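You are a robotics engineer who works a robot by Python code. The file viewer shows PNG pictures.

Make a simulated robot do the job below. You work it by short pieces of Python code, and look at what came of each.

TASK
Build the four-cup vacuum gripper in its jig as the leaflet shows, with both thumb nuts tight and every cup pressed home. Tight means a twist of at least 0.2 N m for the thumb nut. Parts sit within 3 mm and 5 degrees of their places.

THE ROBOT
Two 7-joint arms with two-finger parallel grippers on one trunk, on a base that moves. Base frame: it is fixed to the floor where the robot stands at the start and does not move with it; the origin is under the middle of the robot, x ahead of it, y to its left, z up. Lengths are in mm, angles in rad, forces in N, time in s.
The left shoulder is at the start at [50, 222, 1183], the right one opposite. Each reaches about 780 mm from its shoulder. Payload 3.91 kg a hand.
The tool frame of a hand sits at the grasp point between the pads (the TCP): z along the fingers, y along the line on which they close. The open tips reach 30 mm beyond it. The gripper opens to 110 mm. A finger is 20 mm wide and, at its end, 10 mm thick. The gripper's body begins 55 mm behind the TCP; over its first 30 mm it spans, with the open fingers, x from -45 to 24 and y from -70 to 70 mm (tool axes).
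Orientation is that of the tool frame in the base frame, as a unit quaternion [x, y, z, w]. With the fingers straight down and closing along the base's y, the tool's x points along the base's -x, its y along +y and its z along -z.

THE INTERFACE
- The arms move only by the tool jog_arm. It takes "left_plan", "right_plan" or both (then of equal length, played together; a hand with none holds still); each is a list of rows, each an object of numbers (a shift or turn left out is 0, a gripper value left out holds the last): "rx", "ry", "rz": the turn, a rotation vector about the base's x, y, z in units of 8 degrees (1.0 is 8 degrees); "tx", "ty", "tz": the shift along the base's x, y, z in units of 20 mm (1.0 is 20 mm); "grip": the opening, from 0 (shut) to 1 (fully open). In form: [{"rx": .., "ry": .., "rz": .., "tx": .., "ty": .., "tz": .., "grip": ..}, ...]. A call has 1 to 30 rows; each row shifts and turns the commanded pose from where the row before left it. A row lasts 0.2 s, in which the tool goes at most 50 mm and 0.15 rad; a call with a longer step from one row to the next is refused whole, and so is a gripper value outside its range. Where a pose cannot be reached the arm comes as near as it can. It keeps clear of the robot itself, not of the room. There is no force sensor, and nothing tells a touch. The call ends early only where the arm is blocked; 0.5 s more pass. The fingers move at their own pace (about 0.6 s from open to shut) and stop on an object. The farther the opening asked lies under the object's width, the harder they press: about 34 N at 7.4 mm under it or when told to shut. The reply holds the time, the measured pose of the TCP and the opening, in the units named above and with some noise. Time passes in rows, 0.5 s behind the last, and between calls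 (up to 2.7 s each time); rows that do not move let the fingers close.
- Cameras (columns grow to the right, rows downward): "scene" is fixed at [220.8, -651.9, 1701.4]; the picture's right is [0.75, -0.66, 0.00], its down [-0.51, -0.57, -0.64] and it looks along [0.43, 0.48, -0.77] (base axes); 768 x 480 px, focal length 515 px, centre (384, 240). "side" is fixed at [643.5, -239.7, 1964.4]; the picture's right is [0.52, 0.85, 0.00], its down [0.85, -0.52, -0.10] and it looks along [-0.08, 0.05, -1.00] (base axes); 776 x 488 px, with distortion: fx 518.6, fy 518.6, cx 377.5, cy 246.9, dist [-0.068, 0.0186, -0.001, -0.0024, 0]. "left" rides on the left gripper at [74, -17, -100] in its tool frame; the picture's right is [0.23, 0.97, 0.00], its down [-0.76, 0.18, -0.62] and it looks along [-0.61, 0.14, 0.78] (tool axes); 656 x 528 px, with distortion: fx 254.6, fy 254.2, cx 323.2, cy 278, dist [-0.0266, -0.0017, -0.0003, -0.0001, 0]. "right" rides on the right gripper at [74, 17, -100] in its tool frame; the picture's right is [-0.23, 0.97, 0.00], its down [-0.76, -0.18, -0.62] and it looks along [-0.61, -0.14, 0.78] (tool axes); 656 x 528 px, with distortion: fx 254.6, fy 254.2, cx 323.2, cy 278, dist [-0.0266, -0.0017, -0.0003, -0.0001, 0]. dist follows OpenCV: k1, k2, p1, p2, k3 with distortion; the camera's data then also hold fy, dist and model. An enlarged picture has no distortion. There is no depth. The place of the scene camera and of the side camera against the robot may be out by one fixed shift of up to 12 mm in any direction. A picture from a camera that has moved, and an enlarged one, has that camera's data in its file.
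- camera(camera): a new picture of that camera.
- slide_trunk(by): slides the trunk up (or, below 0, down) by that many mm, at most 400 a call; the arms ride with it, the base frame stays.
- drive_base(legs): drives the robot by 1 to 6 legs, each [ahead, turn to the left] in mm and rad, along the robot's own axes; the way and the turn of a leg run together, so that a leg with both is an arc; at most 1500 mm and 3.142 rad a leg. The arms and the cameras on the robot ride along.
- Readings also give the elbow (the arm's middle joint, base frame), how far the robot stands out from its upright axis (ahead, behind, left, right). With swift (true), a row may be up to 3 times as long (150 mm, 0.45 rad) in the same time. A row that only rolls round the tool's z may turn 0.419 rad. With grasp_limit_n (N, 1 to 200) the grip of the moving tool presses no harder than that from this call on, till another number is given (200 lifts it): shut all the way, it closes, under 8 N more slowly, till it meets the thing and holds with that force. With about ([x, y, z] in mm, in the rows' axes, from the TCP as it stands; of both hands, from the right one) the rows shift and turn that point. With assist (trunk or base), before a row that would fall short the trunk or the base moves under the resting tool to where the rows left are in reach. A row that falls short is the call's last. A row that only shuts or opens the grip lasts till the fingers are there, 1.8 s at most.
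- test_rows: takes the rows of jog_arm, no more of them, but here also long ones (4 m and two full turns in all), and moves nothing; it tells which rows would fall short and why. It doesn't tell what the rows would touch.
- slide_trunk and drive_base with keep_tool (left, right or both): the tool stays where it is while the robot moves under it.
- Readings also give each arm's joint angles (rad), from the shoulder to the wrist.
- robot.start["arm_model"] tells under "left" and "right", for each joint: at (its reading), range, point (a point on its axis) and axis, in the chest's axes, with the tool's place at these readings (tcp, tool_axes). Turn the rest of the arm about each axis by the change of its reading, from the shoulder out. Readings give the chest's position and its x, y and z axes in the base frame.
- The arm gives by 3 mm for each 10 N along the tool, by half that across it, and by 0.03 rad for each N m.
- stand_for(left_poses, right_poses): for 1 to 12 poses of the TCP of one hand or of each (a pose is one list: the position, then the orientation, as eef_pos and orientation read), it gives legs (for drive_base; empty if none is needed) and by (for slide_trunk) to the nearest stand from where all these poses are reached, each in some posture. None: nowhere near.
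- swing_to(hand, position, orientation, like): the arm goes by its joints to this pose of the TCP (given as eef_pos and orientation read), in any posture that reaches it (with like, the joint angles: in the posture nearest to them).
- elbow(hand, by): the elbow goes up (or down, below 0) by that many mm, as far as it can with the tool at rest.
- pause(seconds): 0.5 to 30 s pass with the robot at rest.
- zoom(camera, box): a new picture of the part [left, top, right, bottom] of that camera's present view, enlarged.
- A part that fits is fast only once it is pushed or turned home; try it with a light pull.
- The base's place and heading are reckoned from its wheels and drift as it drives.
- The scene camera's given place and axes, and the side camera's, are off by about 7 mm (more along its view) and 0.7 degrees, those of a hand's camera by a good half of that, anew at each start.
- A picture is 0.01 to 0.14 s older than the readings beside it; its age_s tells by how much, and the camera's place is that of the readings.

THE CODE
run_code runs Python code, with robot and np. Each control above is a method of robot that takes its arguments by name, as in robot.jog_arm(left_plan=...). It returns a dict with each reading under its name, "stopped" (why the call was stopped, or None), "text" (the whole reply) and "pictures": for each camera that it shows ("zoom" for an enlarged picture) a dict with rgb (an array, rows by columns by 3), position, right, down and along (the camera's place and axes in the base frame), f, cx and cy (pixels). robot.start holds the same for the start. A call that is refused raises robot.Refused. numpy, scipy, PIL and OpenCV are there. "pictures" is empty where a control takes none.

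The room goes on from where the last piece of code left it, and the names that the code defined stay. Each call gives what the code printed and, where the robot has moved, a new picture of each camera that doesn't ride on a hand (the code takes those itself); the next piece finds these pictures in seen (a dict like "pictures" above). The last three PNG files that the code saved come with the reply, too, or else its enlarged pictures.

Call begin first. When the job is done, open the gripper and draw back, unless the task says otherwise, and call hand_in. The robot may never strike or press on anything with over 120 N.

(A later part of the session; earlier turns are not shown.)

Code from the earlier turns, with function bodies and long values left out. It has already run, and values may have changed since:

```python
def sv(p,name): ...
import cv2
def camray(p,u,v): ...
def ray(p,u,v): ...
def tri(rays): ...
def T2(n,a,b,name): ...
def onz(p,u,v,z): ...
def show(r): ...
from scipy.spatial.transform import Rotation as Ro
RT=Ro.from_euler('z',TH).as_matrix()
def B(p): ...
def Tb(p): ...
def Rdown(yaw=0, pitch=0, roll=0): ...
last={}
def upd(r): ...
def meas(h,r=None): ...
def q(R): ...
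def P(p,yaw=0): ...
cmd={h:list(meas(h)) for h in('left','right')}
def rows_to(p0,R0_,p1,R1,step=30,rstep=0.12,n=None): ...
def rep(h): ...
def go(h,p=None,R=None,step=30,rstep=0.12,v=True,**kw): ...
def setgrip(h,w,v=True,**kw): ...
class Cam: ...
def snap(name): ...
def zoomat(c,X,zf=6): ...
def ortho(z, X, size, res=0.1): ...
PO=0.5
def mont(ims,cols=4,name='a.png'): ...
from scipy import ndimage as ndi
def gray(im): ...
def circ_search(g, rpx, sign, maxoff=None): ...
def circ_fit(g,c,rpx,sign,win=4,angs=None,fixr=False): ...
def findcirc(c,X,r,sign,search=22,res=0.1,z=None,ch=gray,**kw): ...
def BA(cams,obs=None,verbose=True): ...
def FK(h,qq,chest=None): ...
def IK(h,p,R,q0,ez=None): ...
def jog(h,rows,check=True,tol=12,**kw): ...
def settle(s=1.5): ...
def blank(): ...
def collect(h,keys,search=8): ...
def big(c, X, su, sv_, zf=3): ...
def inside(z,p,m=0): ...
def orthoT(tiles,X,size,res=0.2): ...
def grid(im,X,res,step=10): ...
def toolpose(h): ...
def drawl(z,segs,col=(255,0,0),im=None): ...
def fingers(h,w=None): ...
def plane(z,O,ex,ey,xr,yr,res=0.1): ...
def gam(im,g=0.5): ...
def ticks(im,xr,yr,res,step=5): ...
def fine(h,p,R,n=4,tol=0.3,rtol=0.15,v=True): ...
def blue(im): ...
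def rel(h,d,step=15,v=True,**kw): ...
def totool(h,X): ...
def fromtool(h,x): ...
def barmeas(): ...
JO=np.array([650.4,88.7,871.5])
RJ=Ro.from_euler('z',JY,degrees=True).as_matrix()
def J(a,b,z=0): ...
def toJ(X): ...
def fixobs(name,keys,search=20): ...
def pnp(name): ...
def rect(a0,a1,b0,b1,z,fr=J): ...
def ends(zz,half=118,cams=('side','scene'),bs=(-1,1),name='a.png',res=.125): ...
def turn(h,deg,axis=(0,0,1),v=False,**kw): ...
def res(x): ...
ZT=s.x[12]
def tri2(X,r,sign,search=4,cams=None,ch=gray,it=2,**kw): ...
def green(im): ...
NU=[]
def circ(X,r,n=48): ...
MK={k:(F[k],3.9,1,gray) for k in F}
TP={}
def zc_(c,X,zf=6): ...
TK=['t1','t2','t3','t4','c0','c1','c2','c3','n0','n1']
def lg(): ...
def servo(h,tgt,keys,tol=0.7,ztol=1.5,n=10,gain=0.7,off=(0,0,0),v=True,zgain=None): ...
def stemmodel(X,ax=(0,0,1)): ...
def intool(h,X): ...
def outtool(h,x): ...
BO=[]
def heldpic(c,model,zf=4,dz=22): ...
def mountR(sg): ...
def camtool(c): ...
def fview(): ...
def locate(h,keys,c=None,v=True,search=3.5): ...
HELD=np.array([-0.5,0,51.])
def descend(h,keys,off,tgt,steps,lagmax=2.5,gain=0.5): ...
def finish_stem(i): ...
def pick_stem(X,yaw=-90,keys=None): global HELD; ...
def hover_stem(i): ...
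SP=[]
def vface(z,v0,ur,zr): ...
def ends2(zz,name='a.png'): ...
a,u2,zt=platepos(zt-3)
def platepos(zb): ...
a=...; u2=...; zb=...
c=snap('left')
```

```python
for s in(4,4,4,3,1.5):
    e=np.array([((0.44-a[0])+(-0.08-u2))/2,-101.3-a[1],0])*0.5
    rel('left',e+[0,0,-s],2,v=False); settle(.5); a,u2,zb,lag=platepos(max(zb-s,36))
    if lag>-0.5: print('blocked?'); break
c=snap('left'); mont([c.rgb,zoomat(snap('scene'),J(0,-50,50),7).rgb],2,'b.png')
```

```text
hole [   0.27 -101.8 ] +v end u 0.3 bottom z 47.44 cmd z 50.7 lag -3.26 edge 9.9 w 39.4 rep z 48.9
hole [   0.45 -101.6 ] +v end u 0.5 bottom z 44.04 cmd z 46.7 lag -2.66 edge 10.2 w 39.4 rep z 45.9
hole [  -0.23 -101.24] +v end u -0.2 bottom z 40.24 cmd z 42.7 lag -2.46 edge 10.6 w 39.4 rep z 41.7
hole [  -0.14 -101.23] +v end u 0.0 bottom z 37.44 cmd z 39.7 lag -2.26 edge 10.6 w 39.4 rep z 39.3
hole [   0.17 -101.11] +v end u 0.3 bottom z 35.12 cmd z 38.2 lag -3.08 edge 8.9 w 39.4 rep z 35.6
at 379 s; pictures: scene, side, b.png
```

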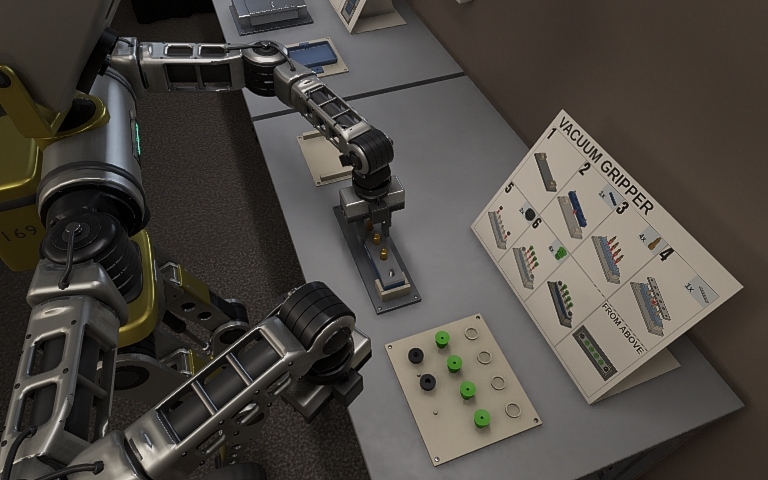

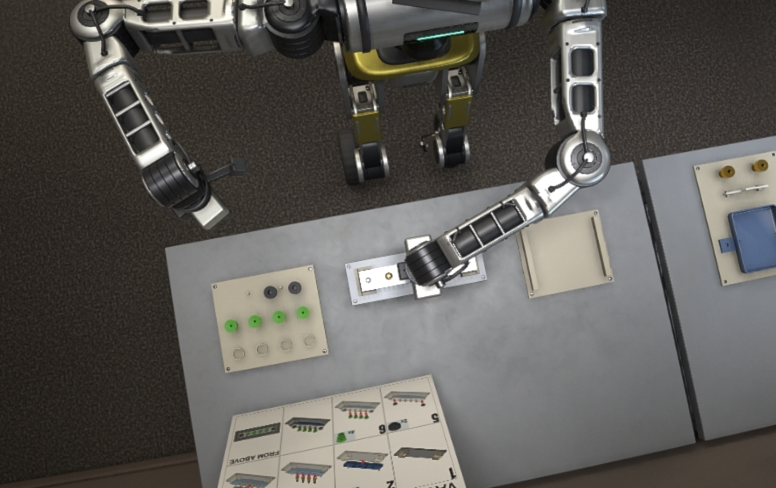

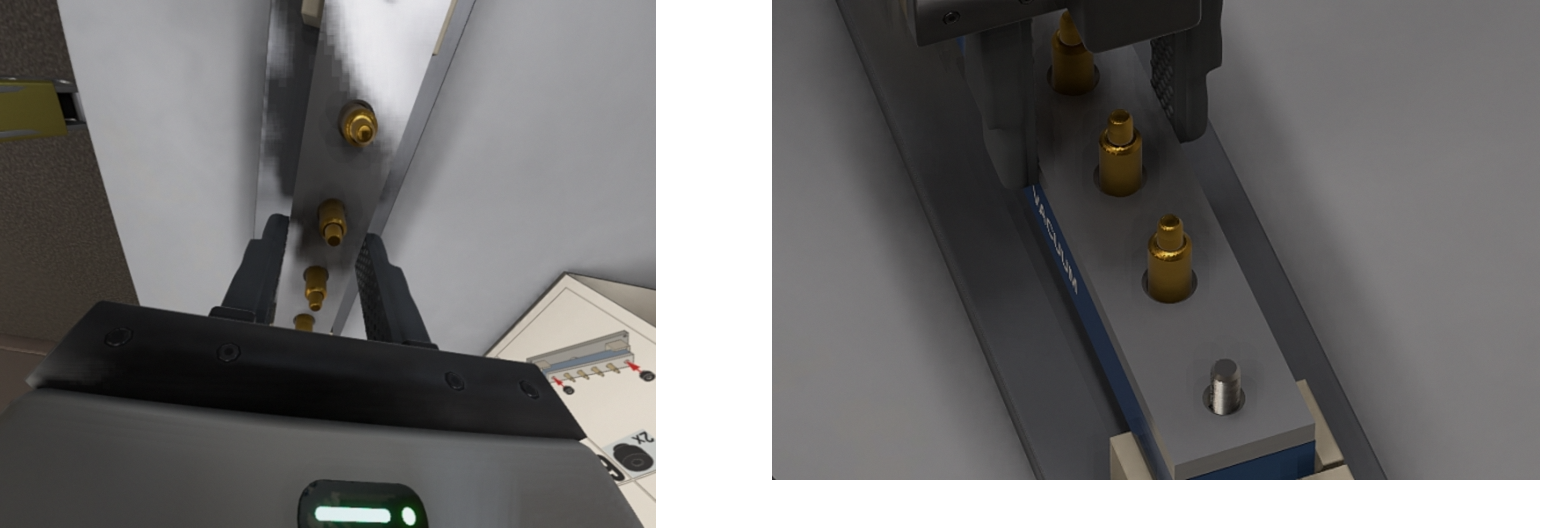

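```python
setgrip('left',54); rel('left',[0,0,15],5,v=False); rel('left',[0,0,60],15,v=False)
go('left',[600,430,1040],step=25); settle(1)
ends(44)
cs=snap('side'); cc=snap('scene'); SD=[]
for b in(-102,102):
    o=findcirc(cs,J(0,b,58),3.1,-1,2); print('stud',toJ(o['X']),o['r'],o['fr']); SD.append(o['X'])
for i in range(4):
    X,o,e=tri2(BO[i]+[0,0,34],2.2,-1,2,[cs,cc]); SP[i]=X; print(toJ(X),e[0].round(2))
```

```text
left T[649.05  89.51 936.  ] err[ 1.04 -1.53 -2.5 ] rerr[ 0.12 -0.22 -0.24] w=54.4 q=[1.454, -0.068, -1.62, 1.152, 1.475, -1.487, -0.344] t=379.3
left T[ 602.53  428.3  1040.5 ] err[ 2.53 -1.7   0.5 ] rerr[ 0.03 -0.16 -0.24] w=54.4 q=[1.576, 1.042, -1.433, 1.944, 1.621, -1.702, -0.667] t=384.8
stud [   0.45 -101.31   58.  ] 3.0563992855031326 1.0
stud [ -0.07 102.38  58.  ] 3.0385656959081406 0.9
[  0.16 -59.    68.81] 0.2
[  0.2  -19.18  68.98] 0.23
[-0.16 20.36 69.24] 0.21
[-0.17 60.61 69.46] 0.3
at 386 s; pictures: scene, side, a.png
```

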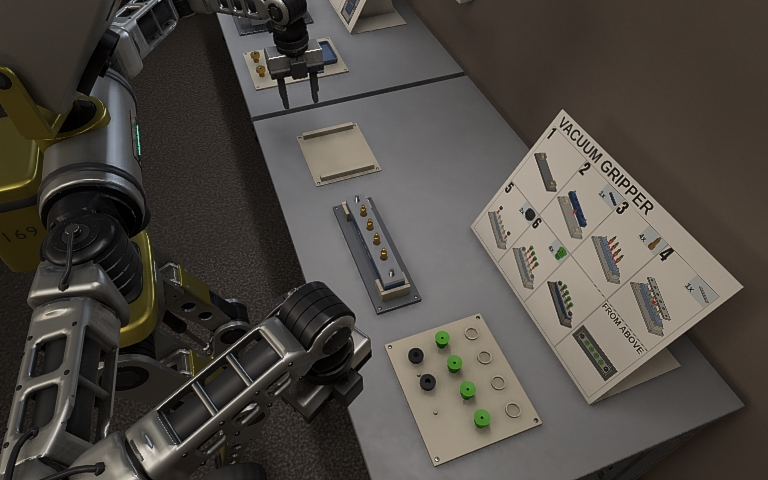

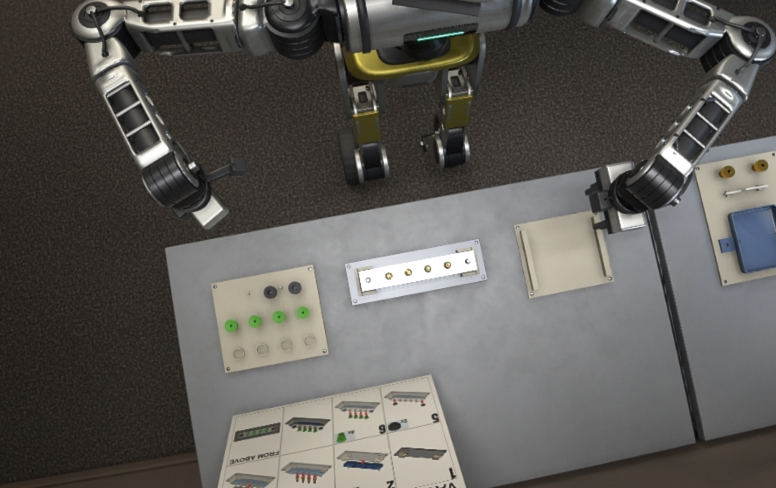

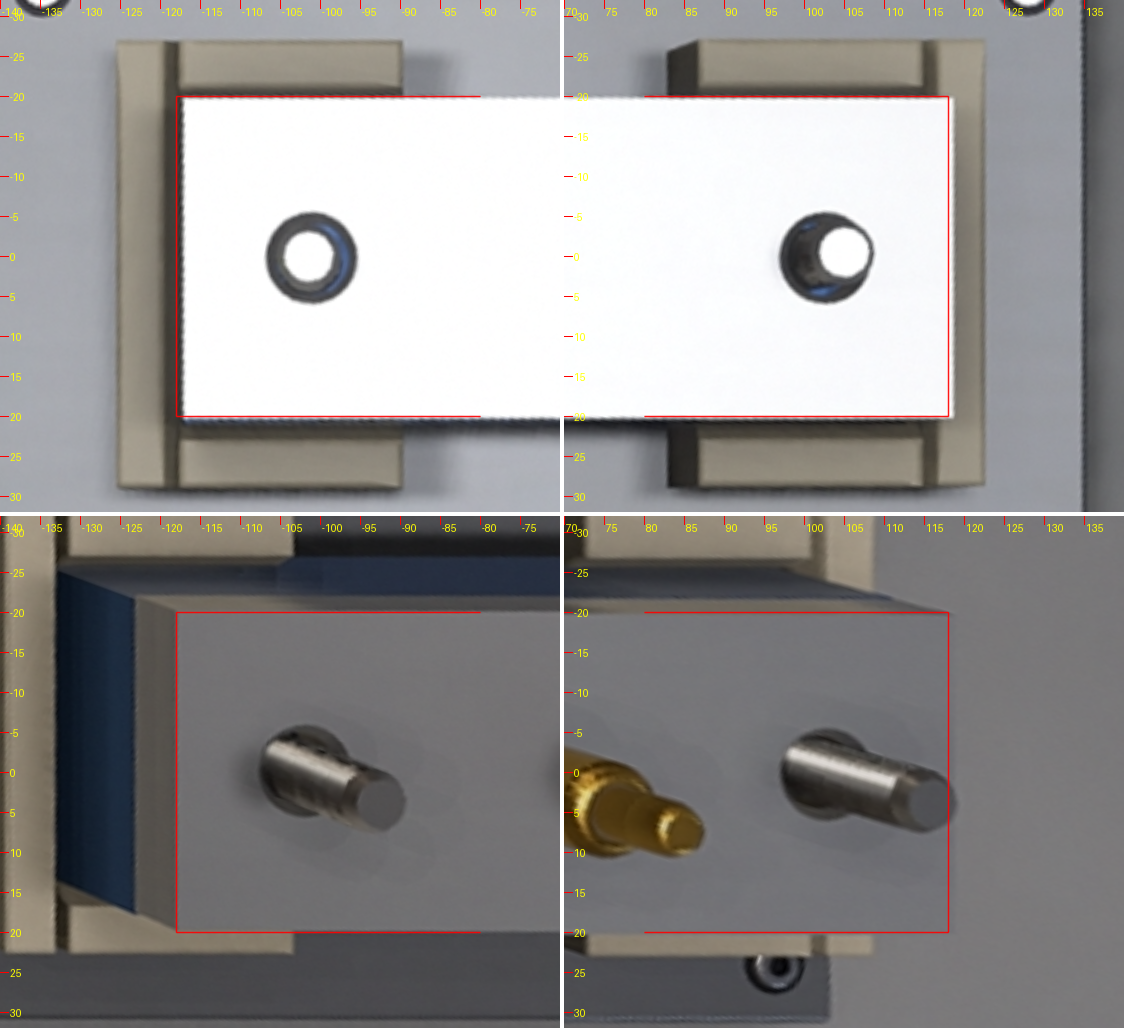

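```python
def nutmodel(X): return [circ([X[0],X[1],X[2]+h_],r_) for h_,r_ in((5,13.5),(16,13.5),(16,4.97))]
def pick_nut(i):
    global HELD
    X=NU[i]; setgrip('right',37,v=False)
    go('right',[X[0],X[1],1000],Rdown(-90),step=30,v=False)
    go('right',[X[0]+1,X[1],942],step=15,v=False); settle(.5)
    servo('right',[X[0],X[1],940],TK,tol=1.0)
    rel('right',[0,0,-36.5],10,v=False); settle(.5)
    c=servo('right',[X[0],X[1],ZT+34.8],TK,tol=0.4,ztol=0.8,n=14); print(TP['rightk'])
    return drawl(zc_(c,[X[0],X[1],ZT+12],4.5),nutmodel([X[0],X[1],ZT]))
i0=pick_nut(1); mont([i0],1)
```

```text
servo err [-0.12 -0.35  0.16] tries 1 tilt [-0.01  0.14]
servo err [-0.04 -0.36  0.45] tries 1 tilt [-0.01  0.05]
['t2', 'c2', 'c3']
at 394 s; pictures: scene, side, a.png
```

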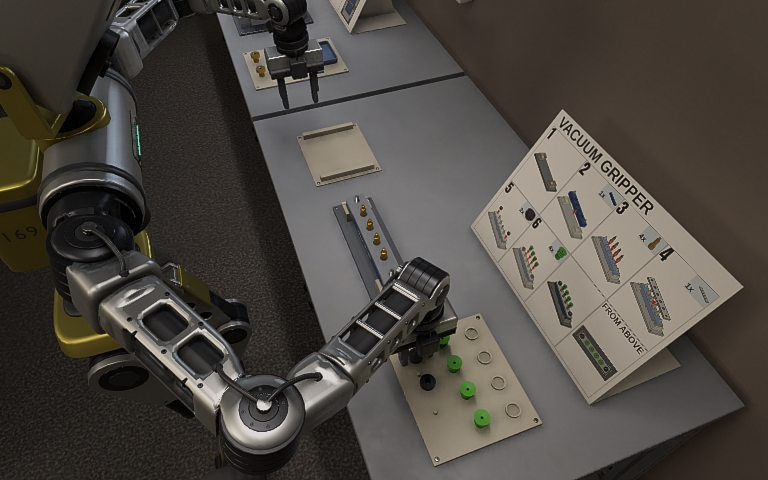

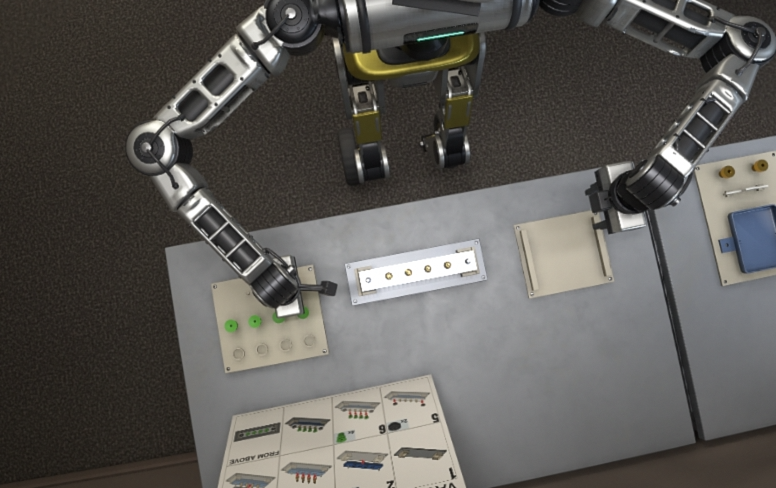

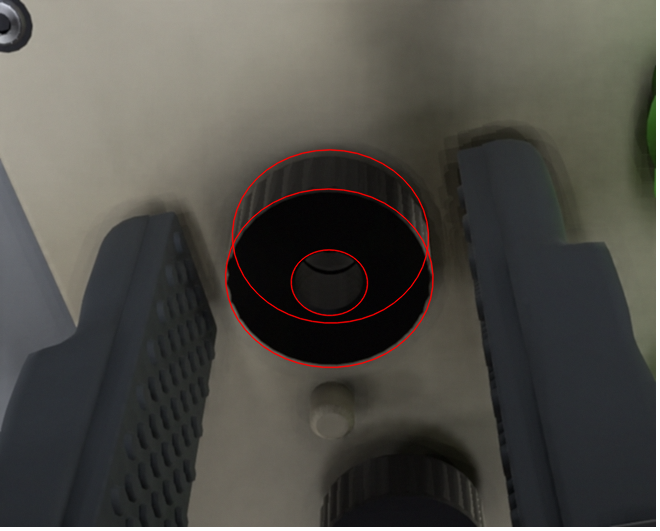

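```python
def lgray(im): return 255*(gray(im)/255)**0.5
def nuthole(c,Xtop,search=2.5):
    z=zc_(c,Xtop,6); best=None
    for sg in(-1,1):
        o=findcirc(c,Xtop,4.97,sg,search,z=z,ch=lgray)
        if best is None or o['fr']>best['fr']: best=o
    return best
def grab_nut(i):
    global HELD
    X=NU[i]; setgrip('right',0,v=False); settle(.5); p,c=locate('right',TK)
    o=nuthole(c,[X[0],X[1],ZT+16]); HELD=intool('right',o['X']-[0,0,16]); print('held',HELD,last['right_grip_width'],o['r'],o['fr'])
    rel('right',[0,0,8],4,v=False); rel('right',[0,0,85],20,v=False)
grab_nut(1)
TK.remove('n1')
for i in range(4): MK['s%d'%i]=(SP[i]*[1,1,0]+[0,0,JO[2]+70],2.2,-1,gray)
for i in range(2): MK['u%d'%i]=(SD[i],3.05,-1,gray)
JK=['j1','j2','j3','j4']
go('right',[SD[0][0]+1,SD[0][1],990],Rdown(30),step=20); settle(1)
p,c=locate('right',JK)
o=nuthole(c,outtool('right',HELD)+[0,0,16]); print(intool('right',o['X']-[0,0,16]),o['r'],o['fr'])
mont([c.rgb,gam(drawl(zc_(c,outtool('right',HELD)+[0,0,8],4.5),nutmodel(outtool('right',HELD))+[circ(SD[0],3.05)]),.7)],2)
```

```text
loc ['t2', 'c2', 'c3'] TCP [ 636.06 -166.17  902.94] corr [-2.03 -0.21 -2.3 ] [ 0.08 -0.   -0.07] true-cmd [ 0.06  0.39 -1.4 ] res 0.09
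held [ 0.13 -0.   35.14] 25.0 4.864051660185332 0.5888888888888889
right T[651.66 -12.3  988.7 ] err[ 0.32  0.32 -1.3 ] rerr[-0.15  0.05  0.37] w=25.0 q=[1.452, 0.735, -1.454, 1.705, -1.655, 1.62, -2.714] t=400.8
loc ['j1', 'j2'] TCP [653.32 -11.64 989.08] corr [-0.06 -0.38 -0.39] [-0.01  0.02  0.01] true-cmd [ 1.98  0.97 -0.92] res 0.02
[ 0.22  0.1  35.14] 5.0123995217261985 0.6
at 402 s; pictures: scene, side, a.png
```

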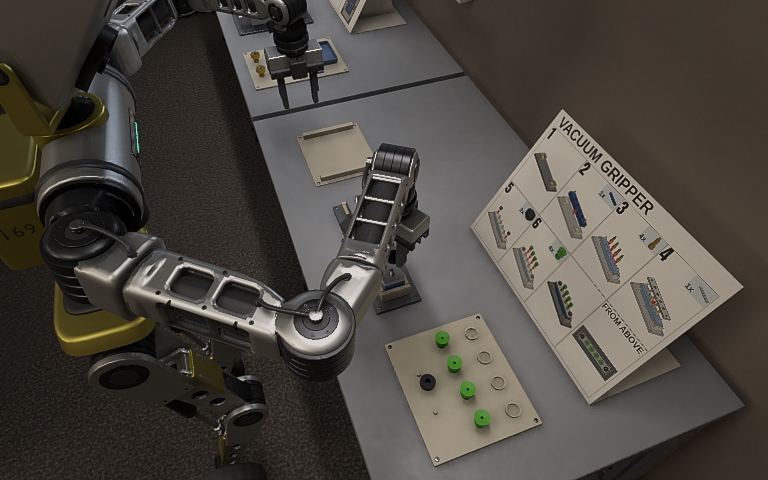

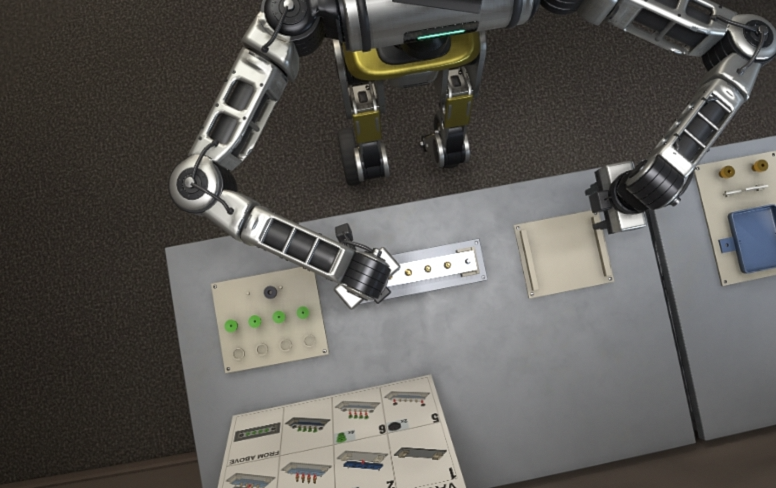

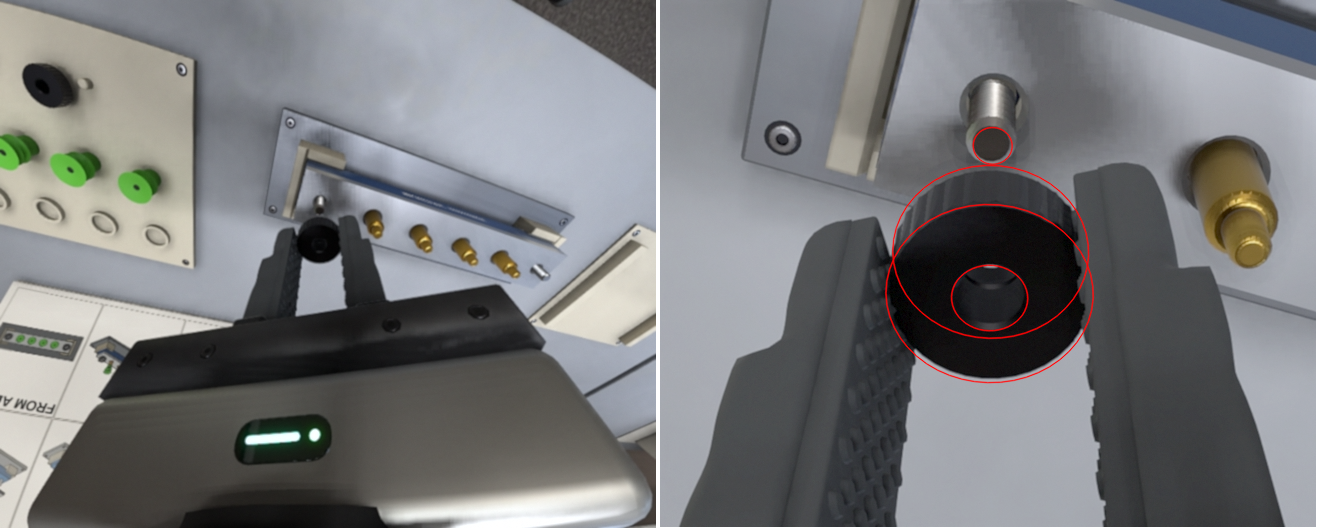

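```python
def nutmodel(X): return [circ([X[0],X[1],X[2]+h_],r_) for h_,r_ in((6,13),(16,13),(16,4.97))]
JK=['j1','j2','j3','j4','t2','c3','c2']
HELD=np.array([0.2,0.05,35.14])
rel('right',[-1.5,-1,-20],8,v=False); settle(.5)
c=servo('right',SD[0]+[0,0,3],JK,off=HELD,tol=0.35,n=14); print(TP['rightk'])
ok,c=descend('right',JK,HELD,SD[0],[3,2,2,2,2,2,2],lagmax=1.8); print(ok)
mont([gam(drawl(zc_(c,outtool('right',HELD)+[0,0,8],4.5),nutmodel(outtool('right',HELD))+[circ(SD[0],3.05)]),.7),zoomat(snap('scene'),SD[0],8).rgb],2)
```

```text
servo err [-0.02  0.14  0.04] tries 10 tilt [-0.05  0.14]
['j1', 'j2', 't2', 'c3', 'c2']
  off [-0.08  0.18  0.17] lag 0.13 w 25.0 5
  off [-0.18  0.11 -2.22] lag -0.26 w 25.0 6
  off [-0.1   0.1  -3.77] lag 0.19 w 25.0 6
  off [-0.04  0.25 -5.38] lag 0.58 w 25.0 6
  off [-0.04  0.24 -7.74] lag 0.22 w 25.0 6
  off [ 0.01 -0.01 -9.38] lag 0.58 w 25.0 6
  off [ -0.09  -0.35 -10.4 ] lag 1.56 w 25.0 6
True
at 421 s; pictures: scene, side, a.png
```

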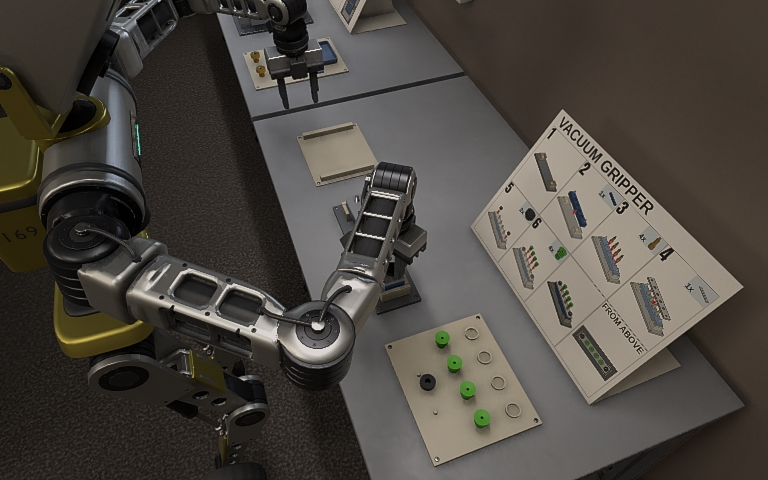

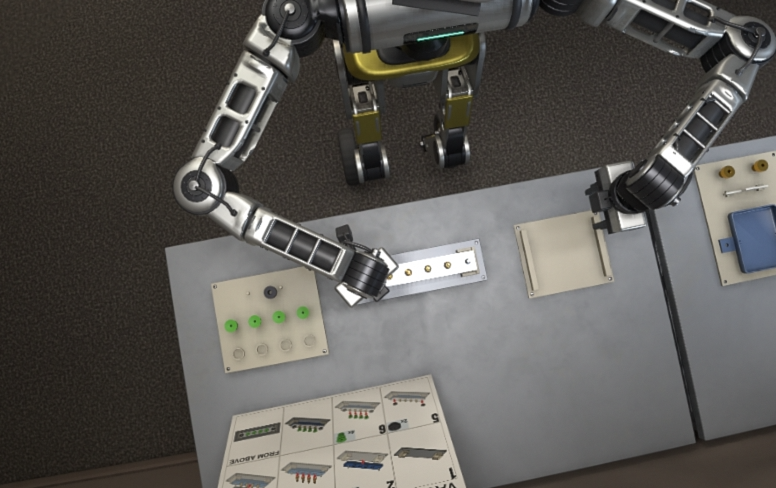

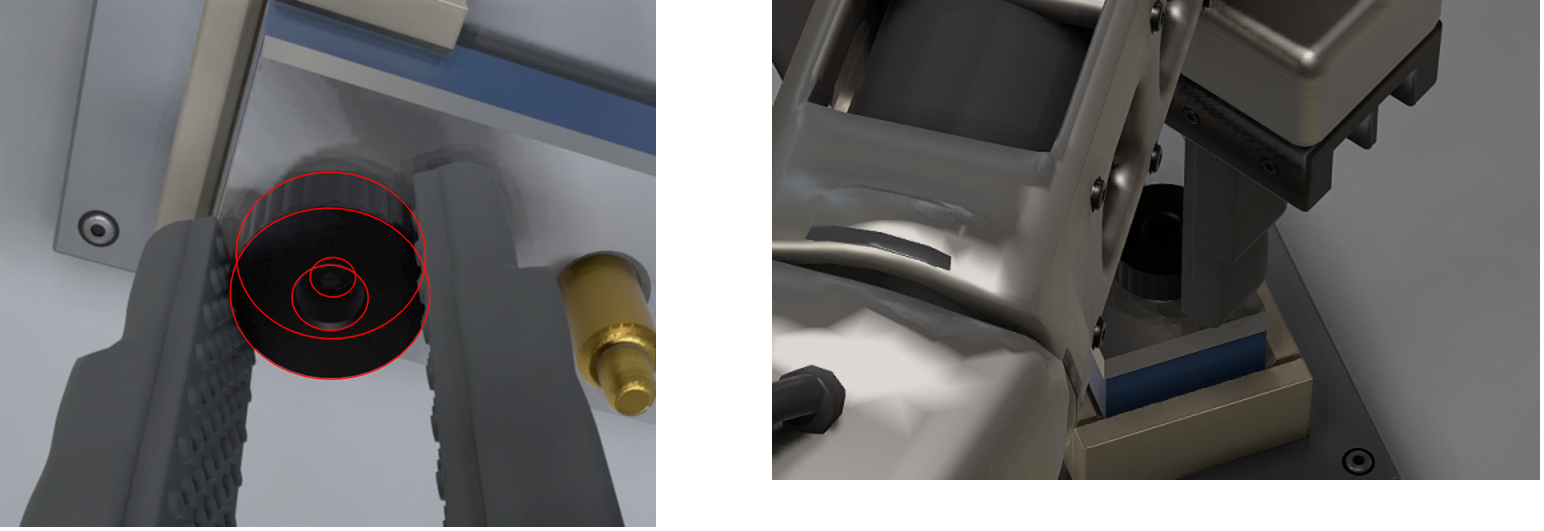

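```python
def yawof(R): # table-frame tool rotation -> yaw
    x=R[:,0]; return np.degrees(np.arctan2(-x[1],-x[0]))
def wrap(a): return (a+180)%360-180
def nstat(i,v=True):
    p,c=locate('right',JK,v=False); b=outtool('right',HELD)
    yc=yawof(RT.T@cmd['right'][1]); yt=yawof(TP['right'][1])
    if v: print('gap %.2f'%(b[2]-JO[2]-44),'off',(b-SD[i])[:2],'z-cmd %.2f'%(p[2]-Tb(cmd['right'][0])[2]),'yaw cmd %.1f lag %.2f'%(yc,wrap(yt-yc)),'q7',last['right_joint angles'][6],'w',last['right_grip_width'],len(TP['rightk']))
    return b,c
nstat(0); rel('right',[0,0.2,-1],v=False); settle(.5); nstat(0)
for k in range(5):
    turn('right',-60,rstep=0.14) if False else None
    R1=Ro.from_euler('z',-60,degrees=True).as_matrix()@cmd['right'][1]
    jog('right',rows_to(cmd['right'][0],cmd['right'][1],cmd['right'][0]+[0,0,-0.2],R1,rstep=0.14)); settle(.5); b,c=nstat(0)
mont([gam(drawl(zc_(c,outtool('right',HELD)+[0,0,8],4.5),nutmodel(outtool('right',HELD))),.6),c.rgb],2)
```

```text
gap 3.60 off [-0.09 -0.35] z-cmd 0.24 yaw cmd 30.0 lag -0.02 q7 -2.71 w 25.0 6
gap 3.59 off [-0.08 -0.34] z-cmd 1.24 yaw cmd 30.0 lag -0.02 q7 -2.71 w 25.0 6
gap 0.67 off [ 0.16 -2.15] z-cmd -1.48 yaw cmd -30.0 lag -0.12 q7 -1.67 w 25.0 2
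gap 1.30 off [-0.14 -1.64] z-cmd -0.65 yaw cmd -90.0 lag -0.53 q7 -0.62 w 25.0 2
gap 2.36 off [-0.73 -0.57] z-cmd 0.61 yaw cmd -150.0 lag -0.05 q7 0.421 w 25.0 4
gap 2.74 off [-0.61 -0.17] z-cmd 1.19 yaw cmd 150.0 lag -0.17 q7 1.463 w 25.0 3
gap 3.58 off [-0.33 -0.12] z-cmd 2.22 yaw cmd 90.0 lag -0.23 q7 2.501 w 25.0 2
at 434 s; pictures: scene, side, a.png
```

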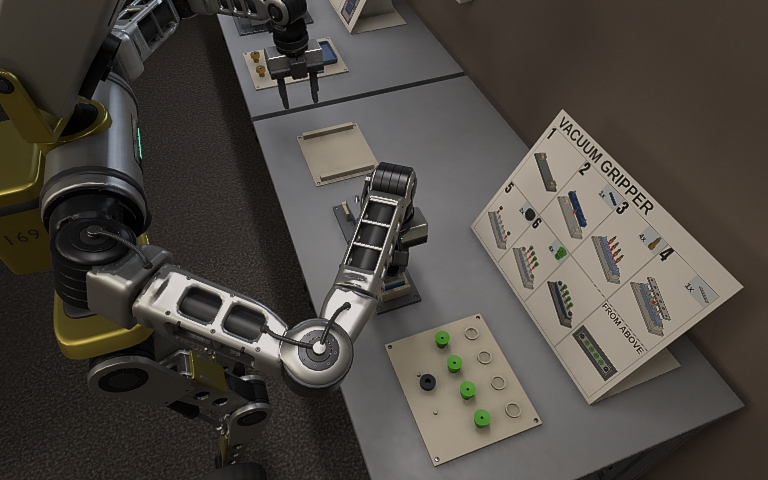

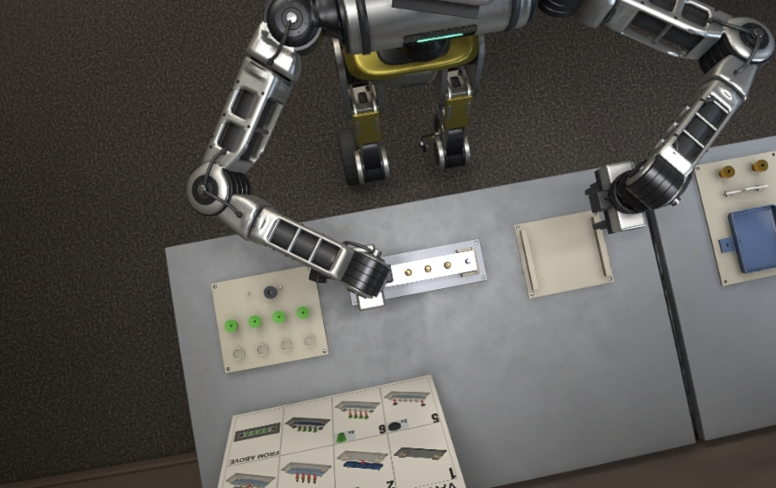

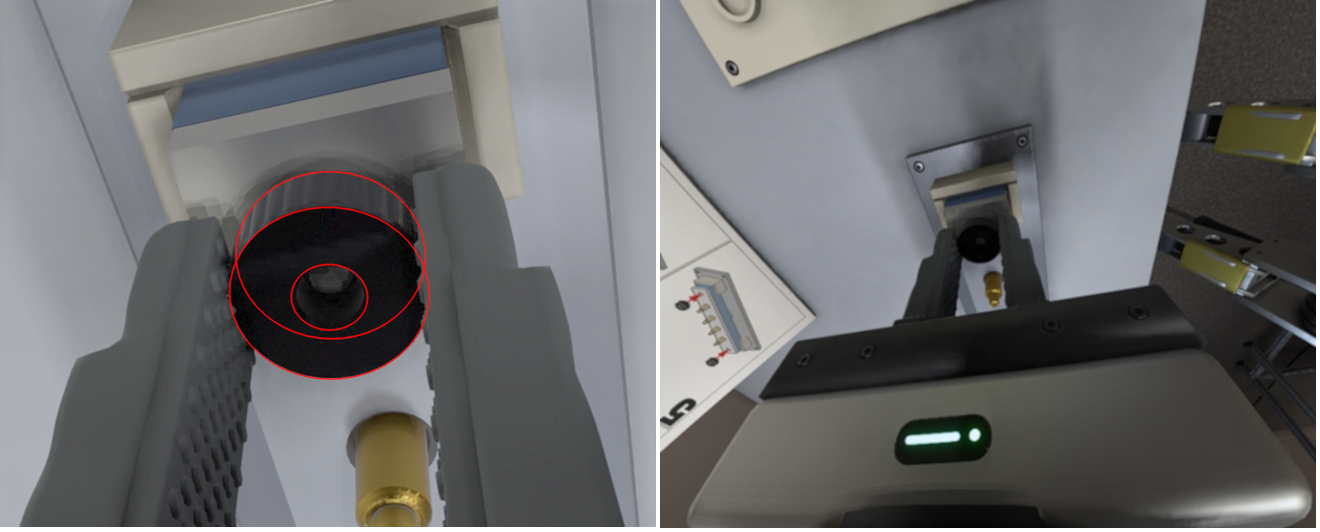

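```python
def roll(deg,dz=0,rstep=0.14):
    n=max(1,int(np.ceil(abs(np.radians(deg))/rstep)))
    return jog('right',[dict(rz=deg/n/8,tz=dz/n/20) for _ in range(n)])
def nuttop(i,c):
    # height of the nut's top, from its rim, knowing that it is centred on the stud
    z=zc_(c,SD[i],6); zt=JO[2]+44+16+2
    for it in range(2):
        o=findcirc(c,[SD[i][0],SD[i][1],zt],13.0,1,3,z=z,ch=lgray,fixr=True,angs=np.arange(-60,60,2)+yawof(TP['right'][1]))
        p,d=o['cam'].ray(*o['px']); hd=d[:2]/np.linalg.norm(d[:2]); t=((SD[i]-p)[:2]@hd)/np.linalg.norm(d[:2]); X=p+t*d; zt=X[2]
    print('nut gap %.2f'%(zt-JO[2]-60),'side',(X-SD[i])[:2],o['fr']); return zt,z
setgrip('right',33,v=False); roll(300,0.8); settle(.5); b,c=nstat(0)
zt,z=nuttop(0,c)
mont([gam(drawl(z,nutmodel([SD[0][0],SD[0][1],zt-16])),.6)],2)
```

```text
gap 0.70 off [0.07 0.27] z-cmd -1.45 yaw cmd 30.0 lag -0.44 q7 -2.7 w 32.9 5
nut gap 2.16 side [ 0.08 -0.3 ] 0.9833333333333333
at 444 s; pictures: scene, side, a.png
```

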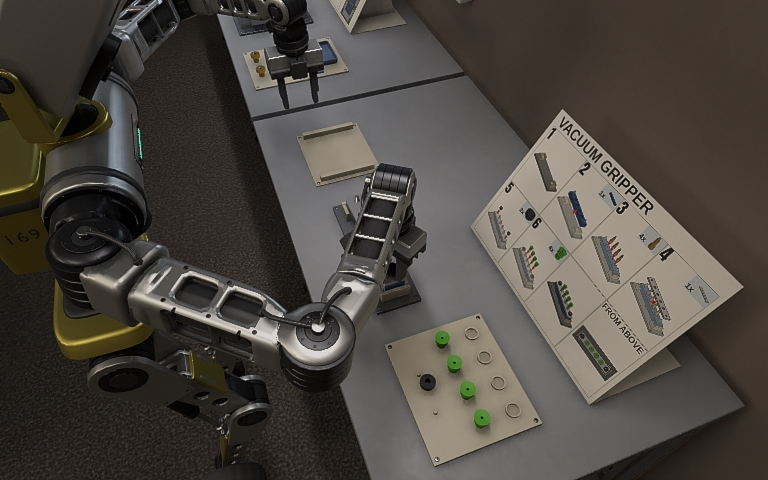

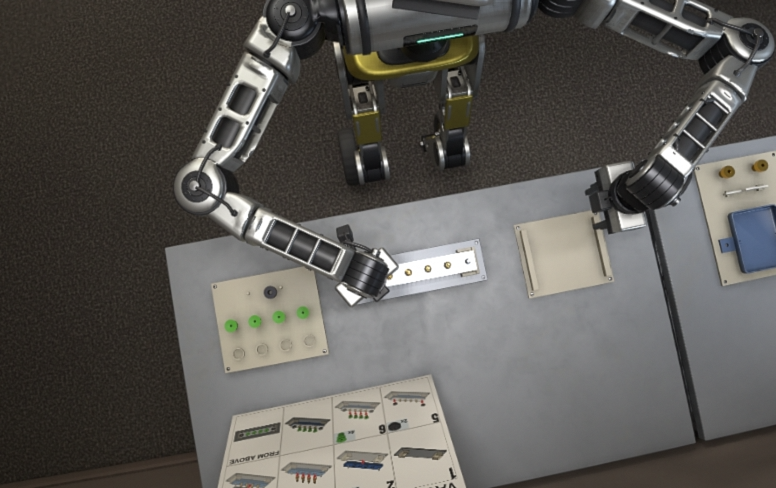

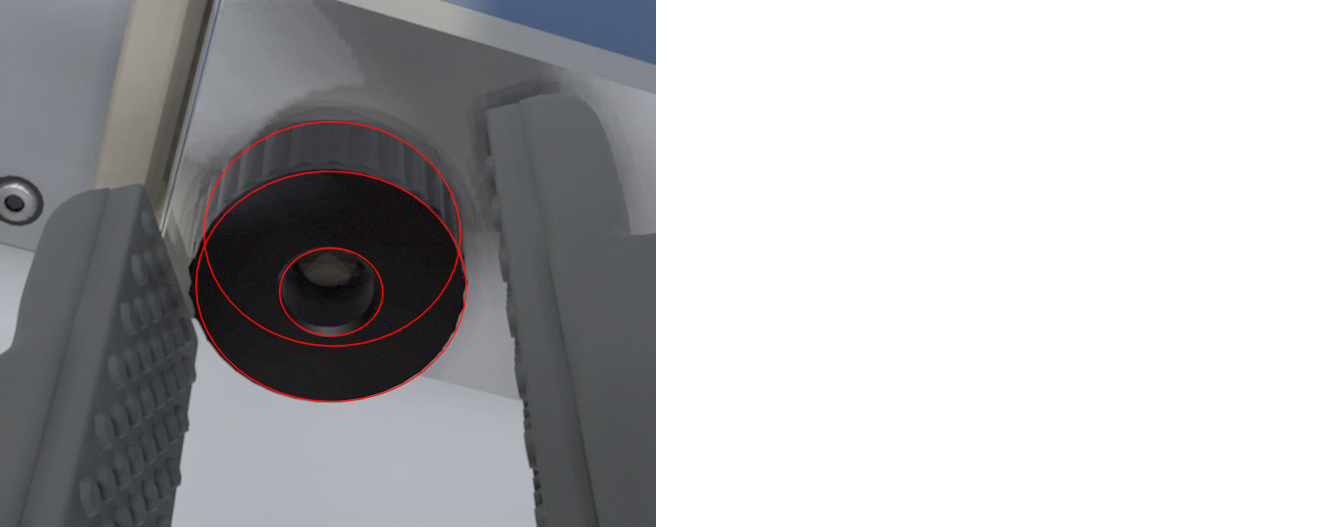

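```python
def knurl(c):
    # side of the knurled rim, unrolled, in the hand's frame
    c0=snap('right'); pt,Rt=camtool(c0); z=zoomat(c0,pt+Rt@[8,0,KZ],7); pt,Rt=camtool(z)
    th=np.radians(np.arange(-45,45,.25)); zz=np.arange(KZ-2.5,KZ+2.5,.1)
    Pp=np.stack([13*np.cos(th)[None]+0*zz[:,None],13*np.sin(th)[None]+0*zz[:,None],zz[:,None]+0*th[None]],-1)@Rt.T+pt
    px=z.proj(Pp).astype(np.float32)-PO; im=cv2.remap(z.rgb,px[...,0],px[...,1],cv2.INTER_LINEAR)
    g=np.log(gray(im).mean(0)+3); g=g-ndi.gaussian_filter1d(g,20); ph=np.sum(g*np.hanning(len(g))*np.exp(1j*NK*th))
    return im,np.degrees(np.angle(ph))/NK,abs(ph),g,th
NK=40
def regrip(i,gap,force):
    global HELD,KZ
    servo('right',SD[i]*[1,1,0]+[0,0,JO[2]+44+gap+35.1],JK,tol=0.4,ztol=0.8,n=14)
    setgrip('right',0,v=False,grasp_limit_n=force); settle(1); p,c=locate('right',JK,v=False)
    HELD=np.array([0,0,p[2]-(JO[2]+44+gap)]); KZ=HELD[2]-11; print('HELD',HELD,last['right_grip_width'])
regrip(0,2.3,15)
im,ph,am,g,th=knurl(None); print([(n,round(abs(np.sum(g*np.hanning(len(g))*np.exp(1j*n*th))),1)) for n in range(24,50,2)])
ims=[im]
for k in range(6):
    roll(-50,-50/360*1.25); settle(.5); im,ph,am,g,th=knurl(None); ims.append(im); print('knurl %.2f amp %.1f'%(ph,am),end=' '); b,c=nstat(0)
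mont([gam(i,.5) for i in ims],1)
```

```text
servo err [-0.01  0.16 -0.22] tries 1 tilt [0.2 0.3]
HELD [ 0.    0.   34.86] 25.3
[(24, np.float64(5.7)), (26, np.float64(5.9)), (28, np.float64(4.8)), (30, np.float64(4.6)), (32, np.float64(4.9)), (34, np.float64(4.1)), (36, np.float64(2.3)), (38, np.float64(0.7)), (40, np.float64(0.2)), (42, np.float64(0.2)), (44, np.float64(0.4)), (46, np.float64(0.6)), (48, np.float64(0.7))]
knurl 0.83 amp 0.2 gap 1.61 off [ 0.21 -1.01] z-cmd -1.74 yaw cmd -20.0 lag -0.23 q7 -1.834 w 25.3 3
knurl 1.98 amp 1.2 gap 3.05 off [-0.18 -0.73] z-cmd -0.12 yaw cmd -70.0 lag -0.44 q7 -0.962 w 25.3 1
knurl -1.30 amp 0.3 gap 3.33 off [-0.29 -0.2 ] z-cmd 0.33 yaw cmd -120.0 lag -0.24 q7 -0.099 w 25.6 1
knurl 1.48 amp 0.7 gap 1.18 off [-0.75 -0.42] z-cmd -1.65 yaw cmd -170.0 lag -0.28 q7 0.77 w 25.6 4
knurl -2.08 amp 0.7 gap 1.66 off [-0.39  0.19] z-cmd -0.99 yaw cmd 140.0 lag -0.33 q7 1.635 w 25.6 3
knurl 0.10 amp 0.2 gap 2.74 off [-0.17  0.26] z-cmd 0.26 yaw cmd 90.0 lag -0.24 q7 2.499 w 25.6 2
at 461 s; pictures: scene, side, a.png
```

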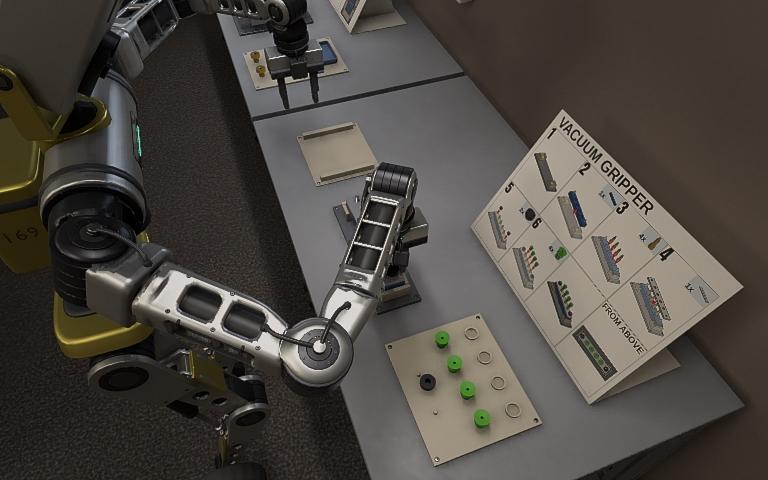

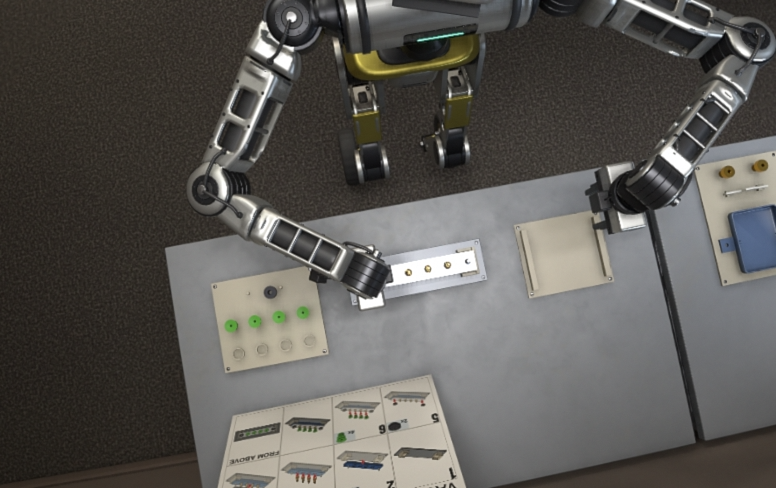

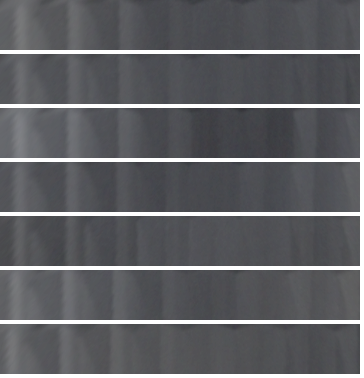

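```python
NK=28
def rewind(i,deg):
    setgrip('right',33,v=False); roll(deg); settle(.5); b,c=nstat(i); zt,z=nuttop(i,c); return zt-JO[2]-60
def stroke(i,steps,dzper=1.25):
    im,ph,am,g,th=knurl(None); ims=[im]; print('knurl %.2f'%ph,end=' '); nstat(i)
    for s in steps:
        roll(-s,-s/360*dzper); settle(.5); im,ph,am,g,th=knurl(None); ims.append(im); print('knurl %.2f amp %.1f'%(ph,am),end=' '); b,c=nstat(i)
    mont([gam(i_,.5) for i_ in ims],2); return c
gap=rewind(0,300)
regrip(0,gap,15); c=stroke(0,[30]*10)
```

```text
gap 2.39 off [-0.2   0.61] z-cmd -0.09 yaw cmd 30.0 lag -0.31 q7 -2.705 w 33.4 6
nut gap 1.33 side [ 0.09 -0.33] 1.0
servo err [ 0.04  0.02 -0.13] tries 2 tilt [-0.03  0.18]
HELD [ 0.    0.   35.01] 25.6
knurl -2.04 gap 1.33 off [-0.12 -0.23] z-cmd -0.64 yaw cmd 30.0 lag -0.39 q7 -2.705 w 25.6 6
knurl -2.00 amp 4.3 gap 0.21 off [ 0.12 -0.69] z-cmd -1.65 yaw cmd -0.0 lag -0.22 q7 -2.183 w 25.6 4
knurl -2.24 amp 5.8 gap -1.55 off [-0.09 -2.24] z-cmd -3.31 yaw cmd -30.0 lag -0.45 q7 -1.658 w 25.6 2
knurl -2.07 amp 5.9 gap -1.77 off [-0.67 -2.83] z-cmd -3.43 yaw cmd -60.0 lag -0.39 q7 -1.138 w 25.6 2
knurl 0.00 amp 6.7 gap 0.23 off [-0.12 -2.46] z-cmd -1.33 yaw cmd -90.0 lag -0.72 q7 -0.618 w 24.7 2
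knurl -0.05 amp 3.6 gap 3.14 off [-0.6  -0.63] z-cmd 1.69 yaw cmd -120.0 lag -0.43 q7 -0.096 w 24.7 1
knurl -0.25 amp 3.2 gap 0.95 off [-1.1  -0.99] z-cmd -0.39 yaw cmd -150.0 lag -0.35 q7 0.426 w 24.7 4
knurl -0.29 amp 4.1 gap 1.63 off [-0.96 -0.41] z-cmd 0.39 yaw cmd -180.0 lag -0.33 q7 0.946 w 24.7 5
knurl 0.02 amp 5.3 gap 1.48 off [-0.86  0.21] z-cmd 0.34 yaw cmd 150.0 lag -0.38 q7 1.468 w 24.7 3
knurl -0.27 amp 3.4 gap 1.67 off [-0.44  0.69] z-cmd 0.64 yaw cmd 120.0 lag -0.22 q7 1.983 w 24.7 3
knurl -0.39 amp 5.3 gap 2.79 off [0.12 0.39] z-cmd 1.86 yaw cmd 90.0 lag -0.45 q7 2.506 w 24.7 2
at 492 s; pictures: scene, side, a.png
```

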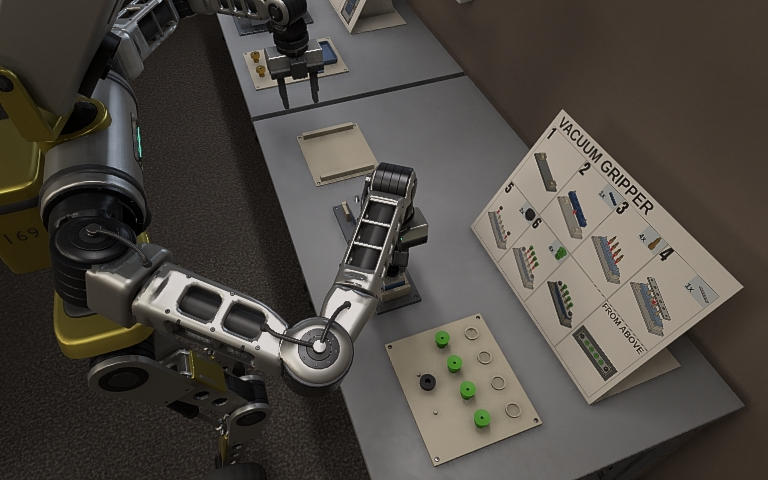

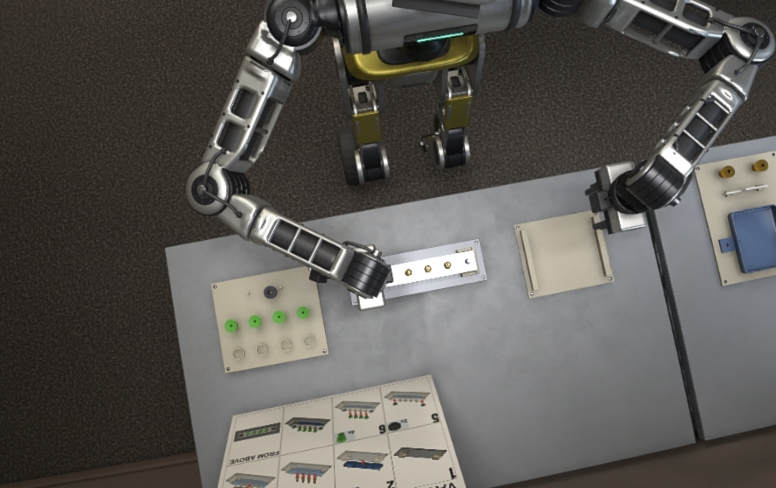

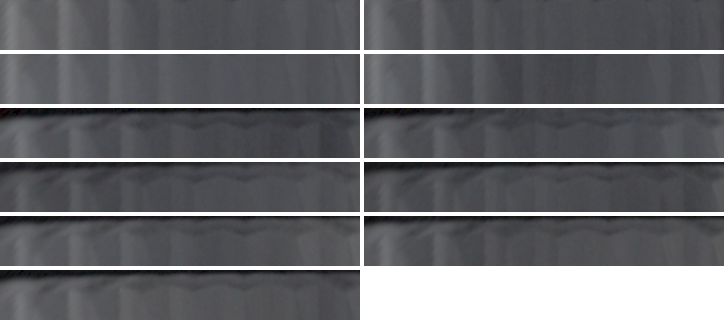

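```python
i1=gam(zc_(c,SD[0],5).rgb,.6)
gap=rewind(0,300); p,c=locate('right',JK); i2=gam(zc_(c,SD[0],5).rgb,.6); print(last['chest position'])
mont([i1,i2],2)
```

```text
gap 1.80 off [-0.27  0.08] z-cmd 0.87 yaw cmd 30.0 lag -0.26 q7 -2.704 w 33.2 6
nut gap 0.51 side [ 0.1  -0.37] 0.9833333333333333
loc ['j1', 'j2', 'j3', 't2', 'c3', 'c2'] TCP [650.09 -12.65 952.31] corr [-0.74  0.43 -1.15] [ 0.24 -0.06 -0.01] true-cmd [1.53 1.46 0.87] res 0.22
[239.0, 94.9, 1179.4]
at 502 s; pictures: scene, side, a.png
```

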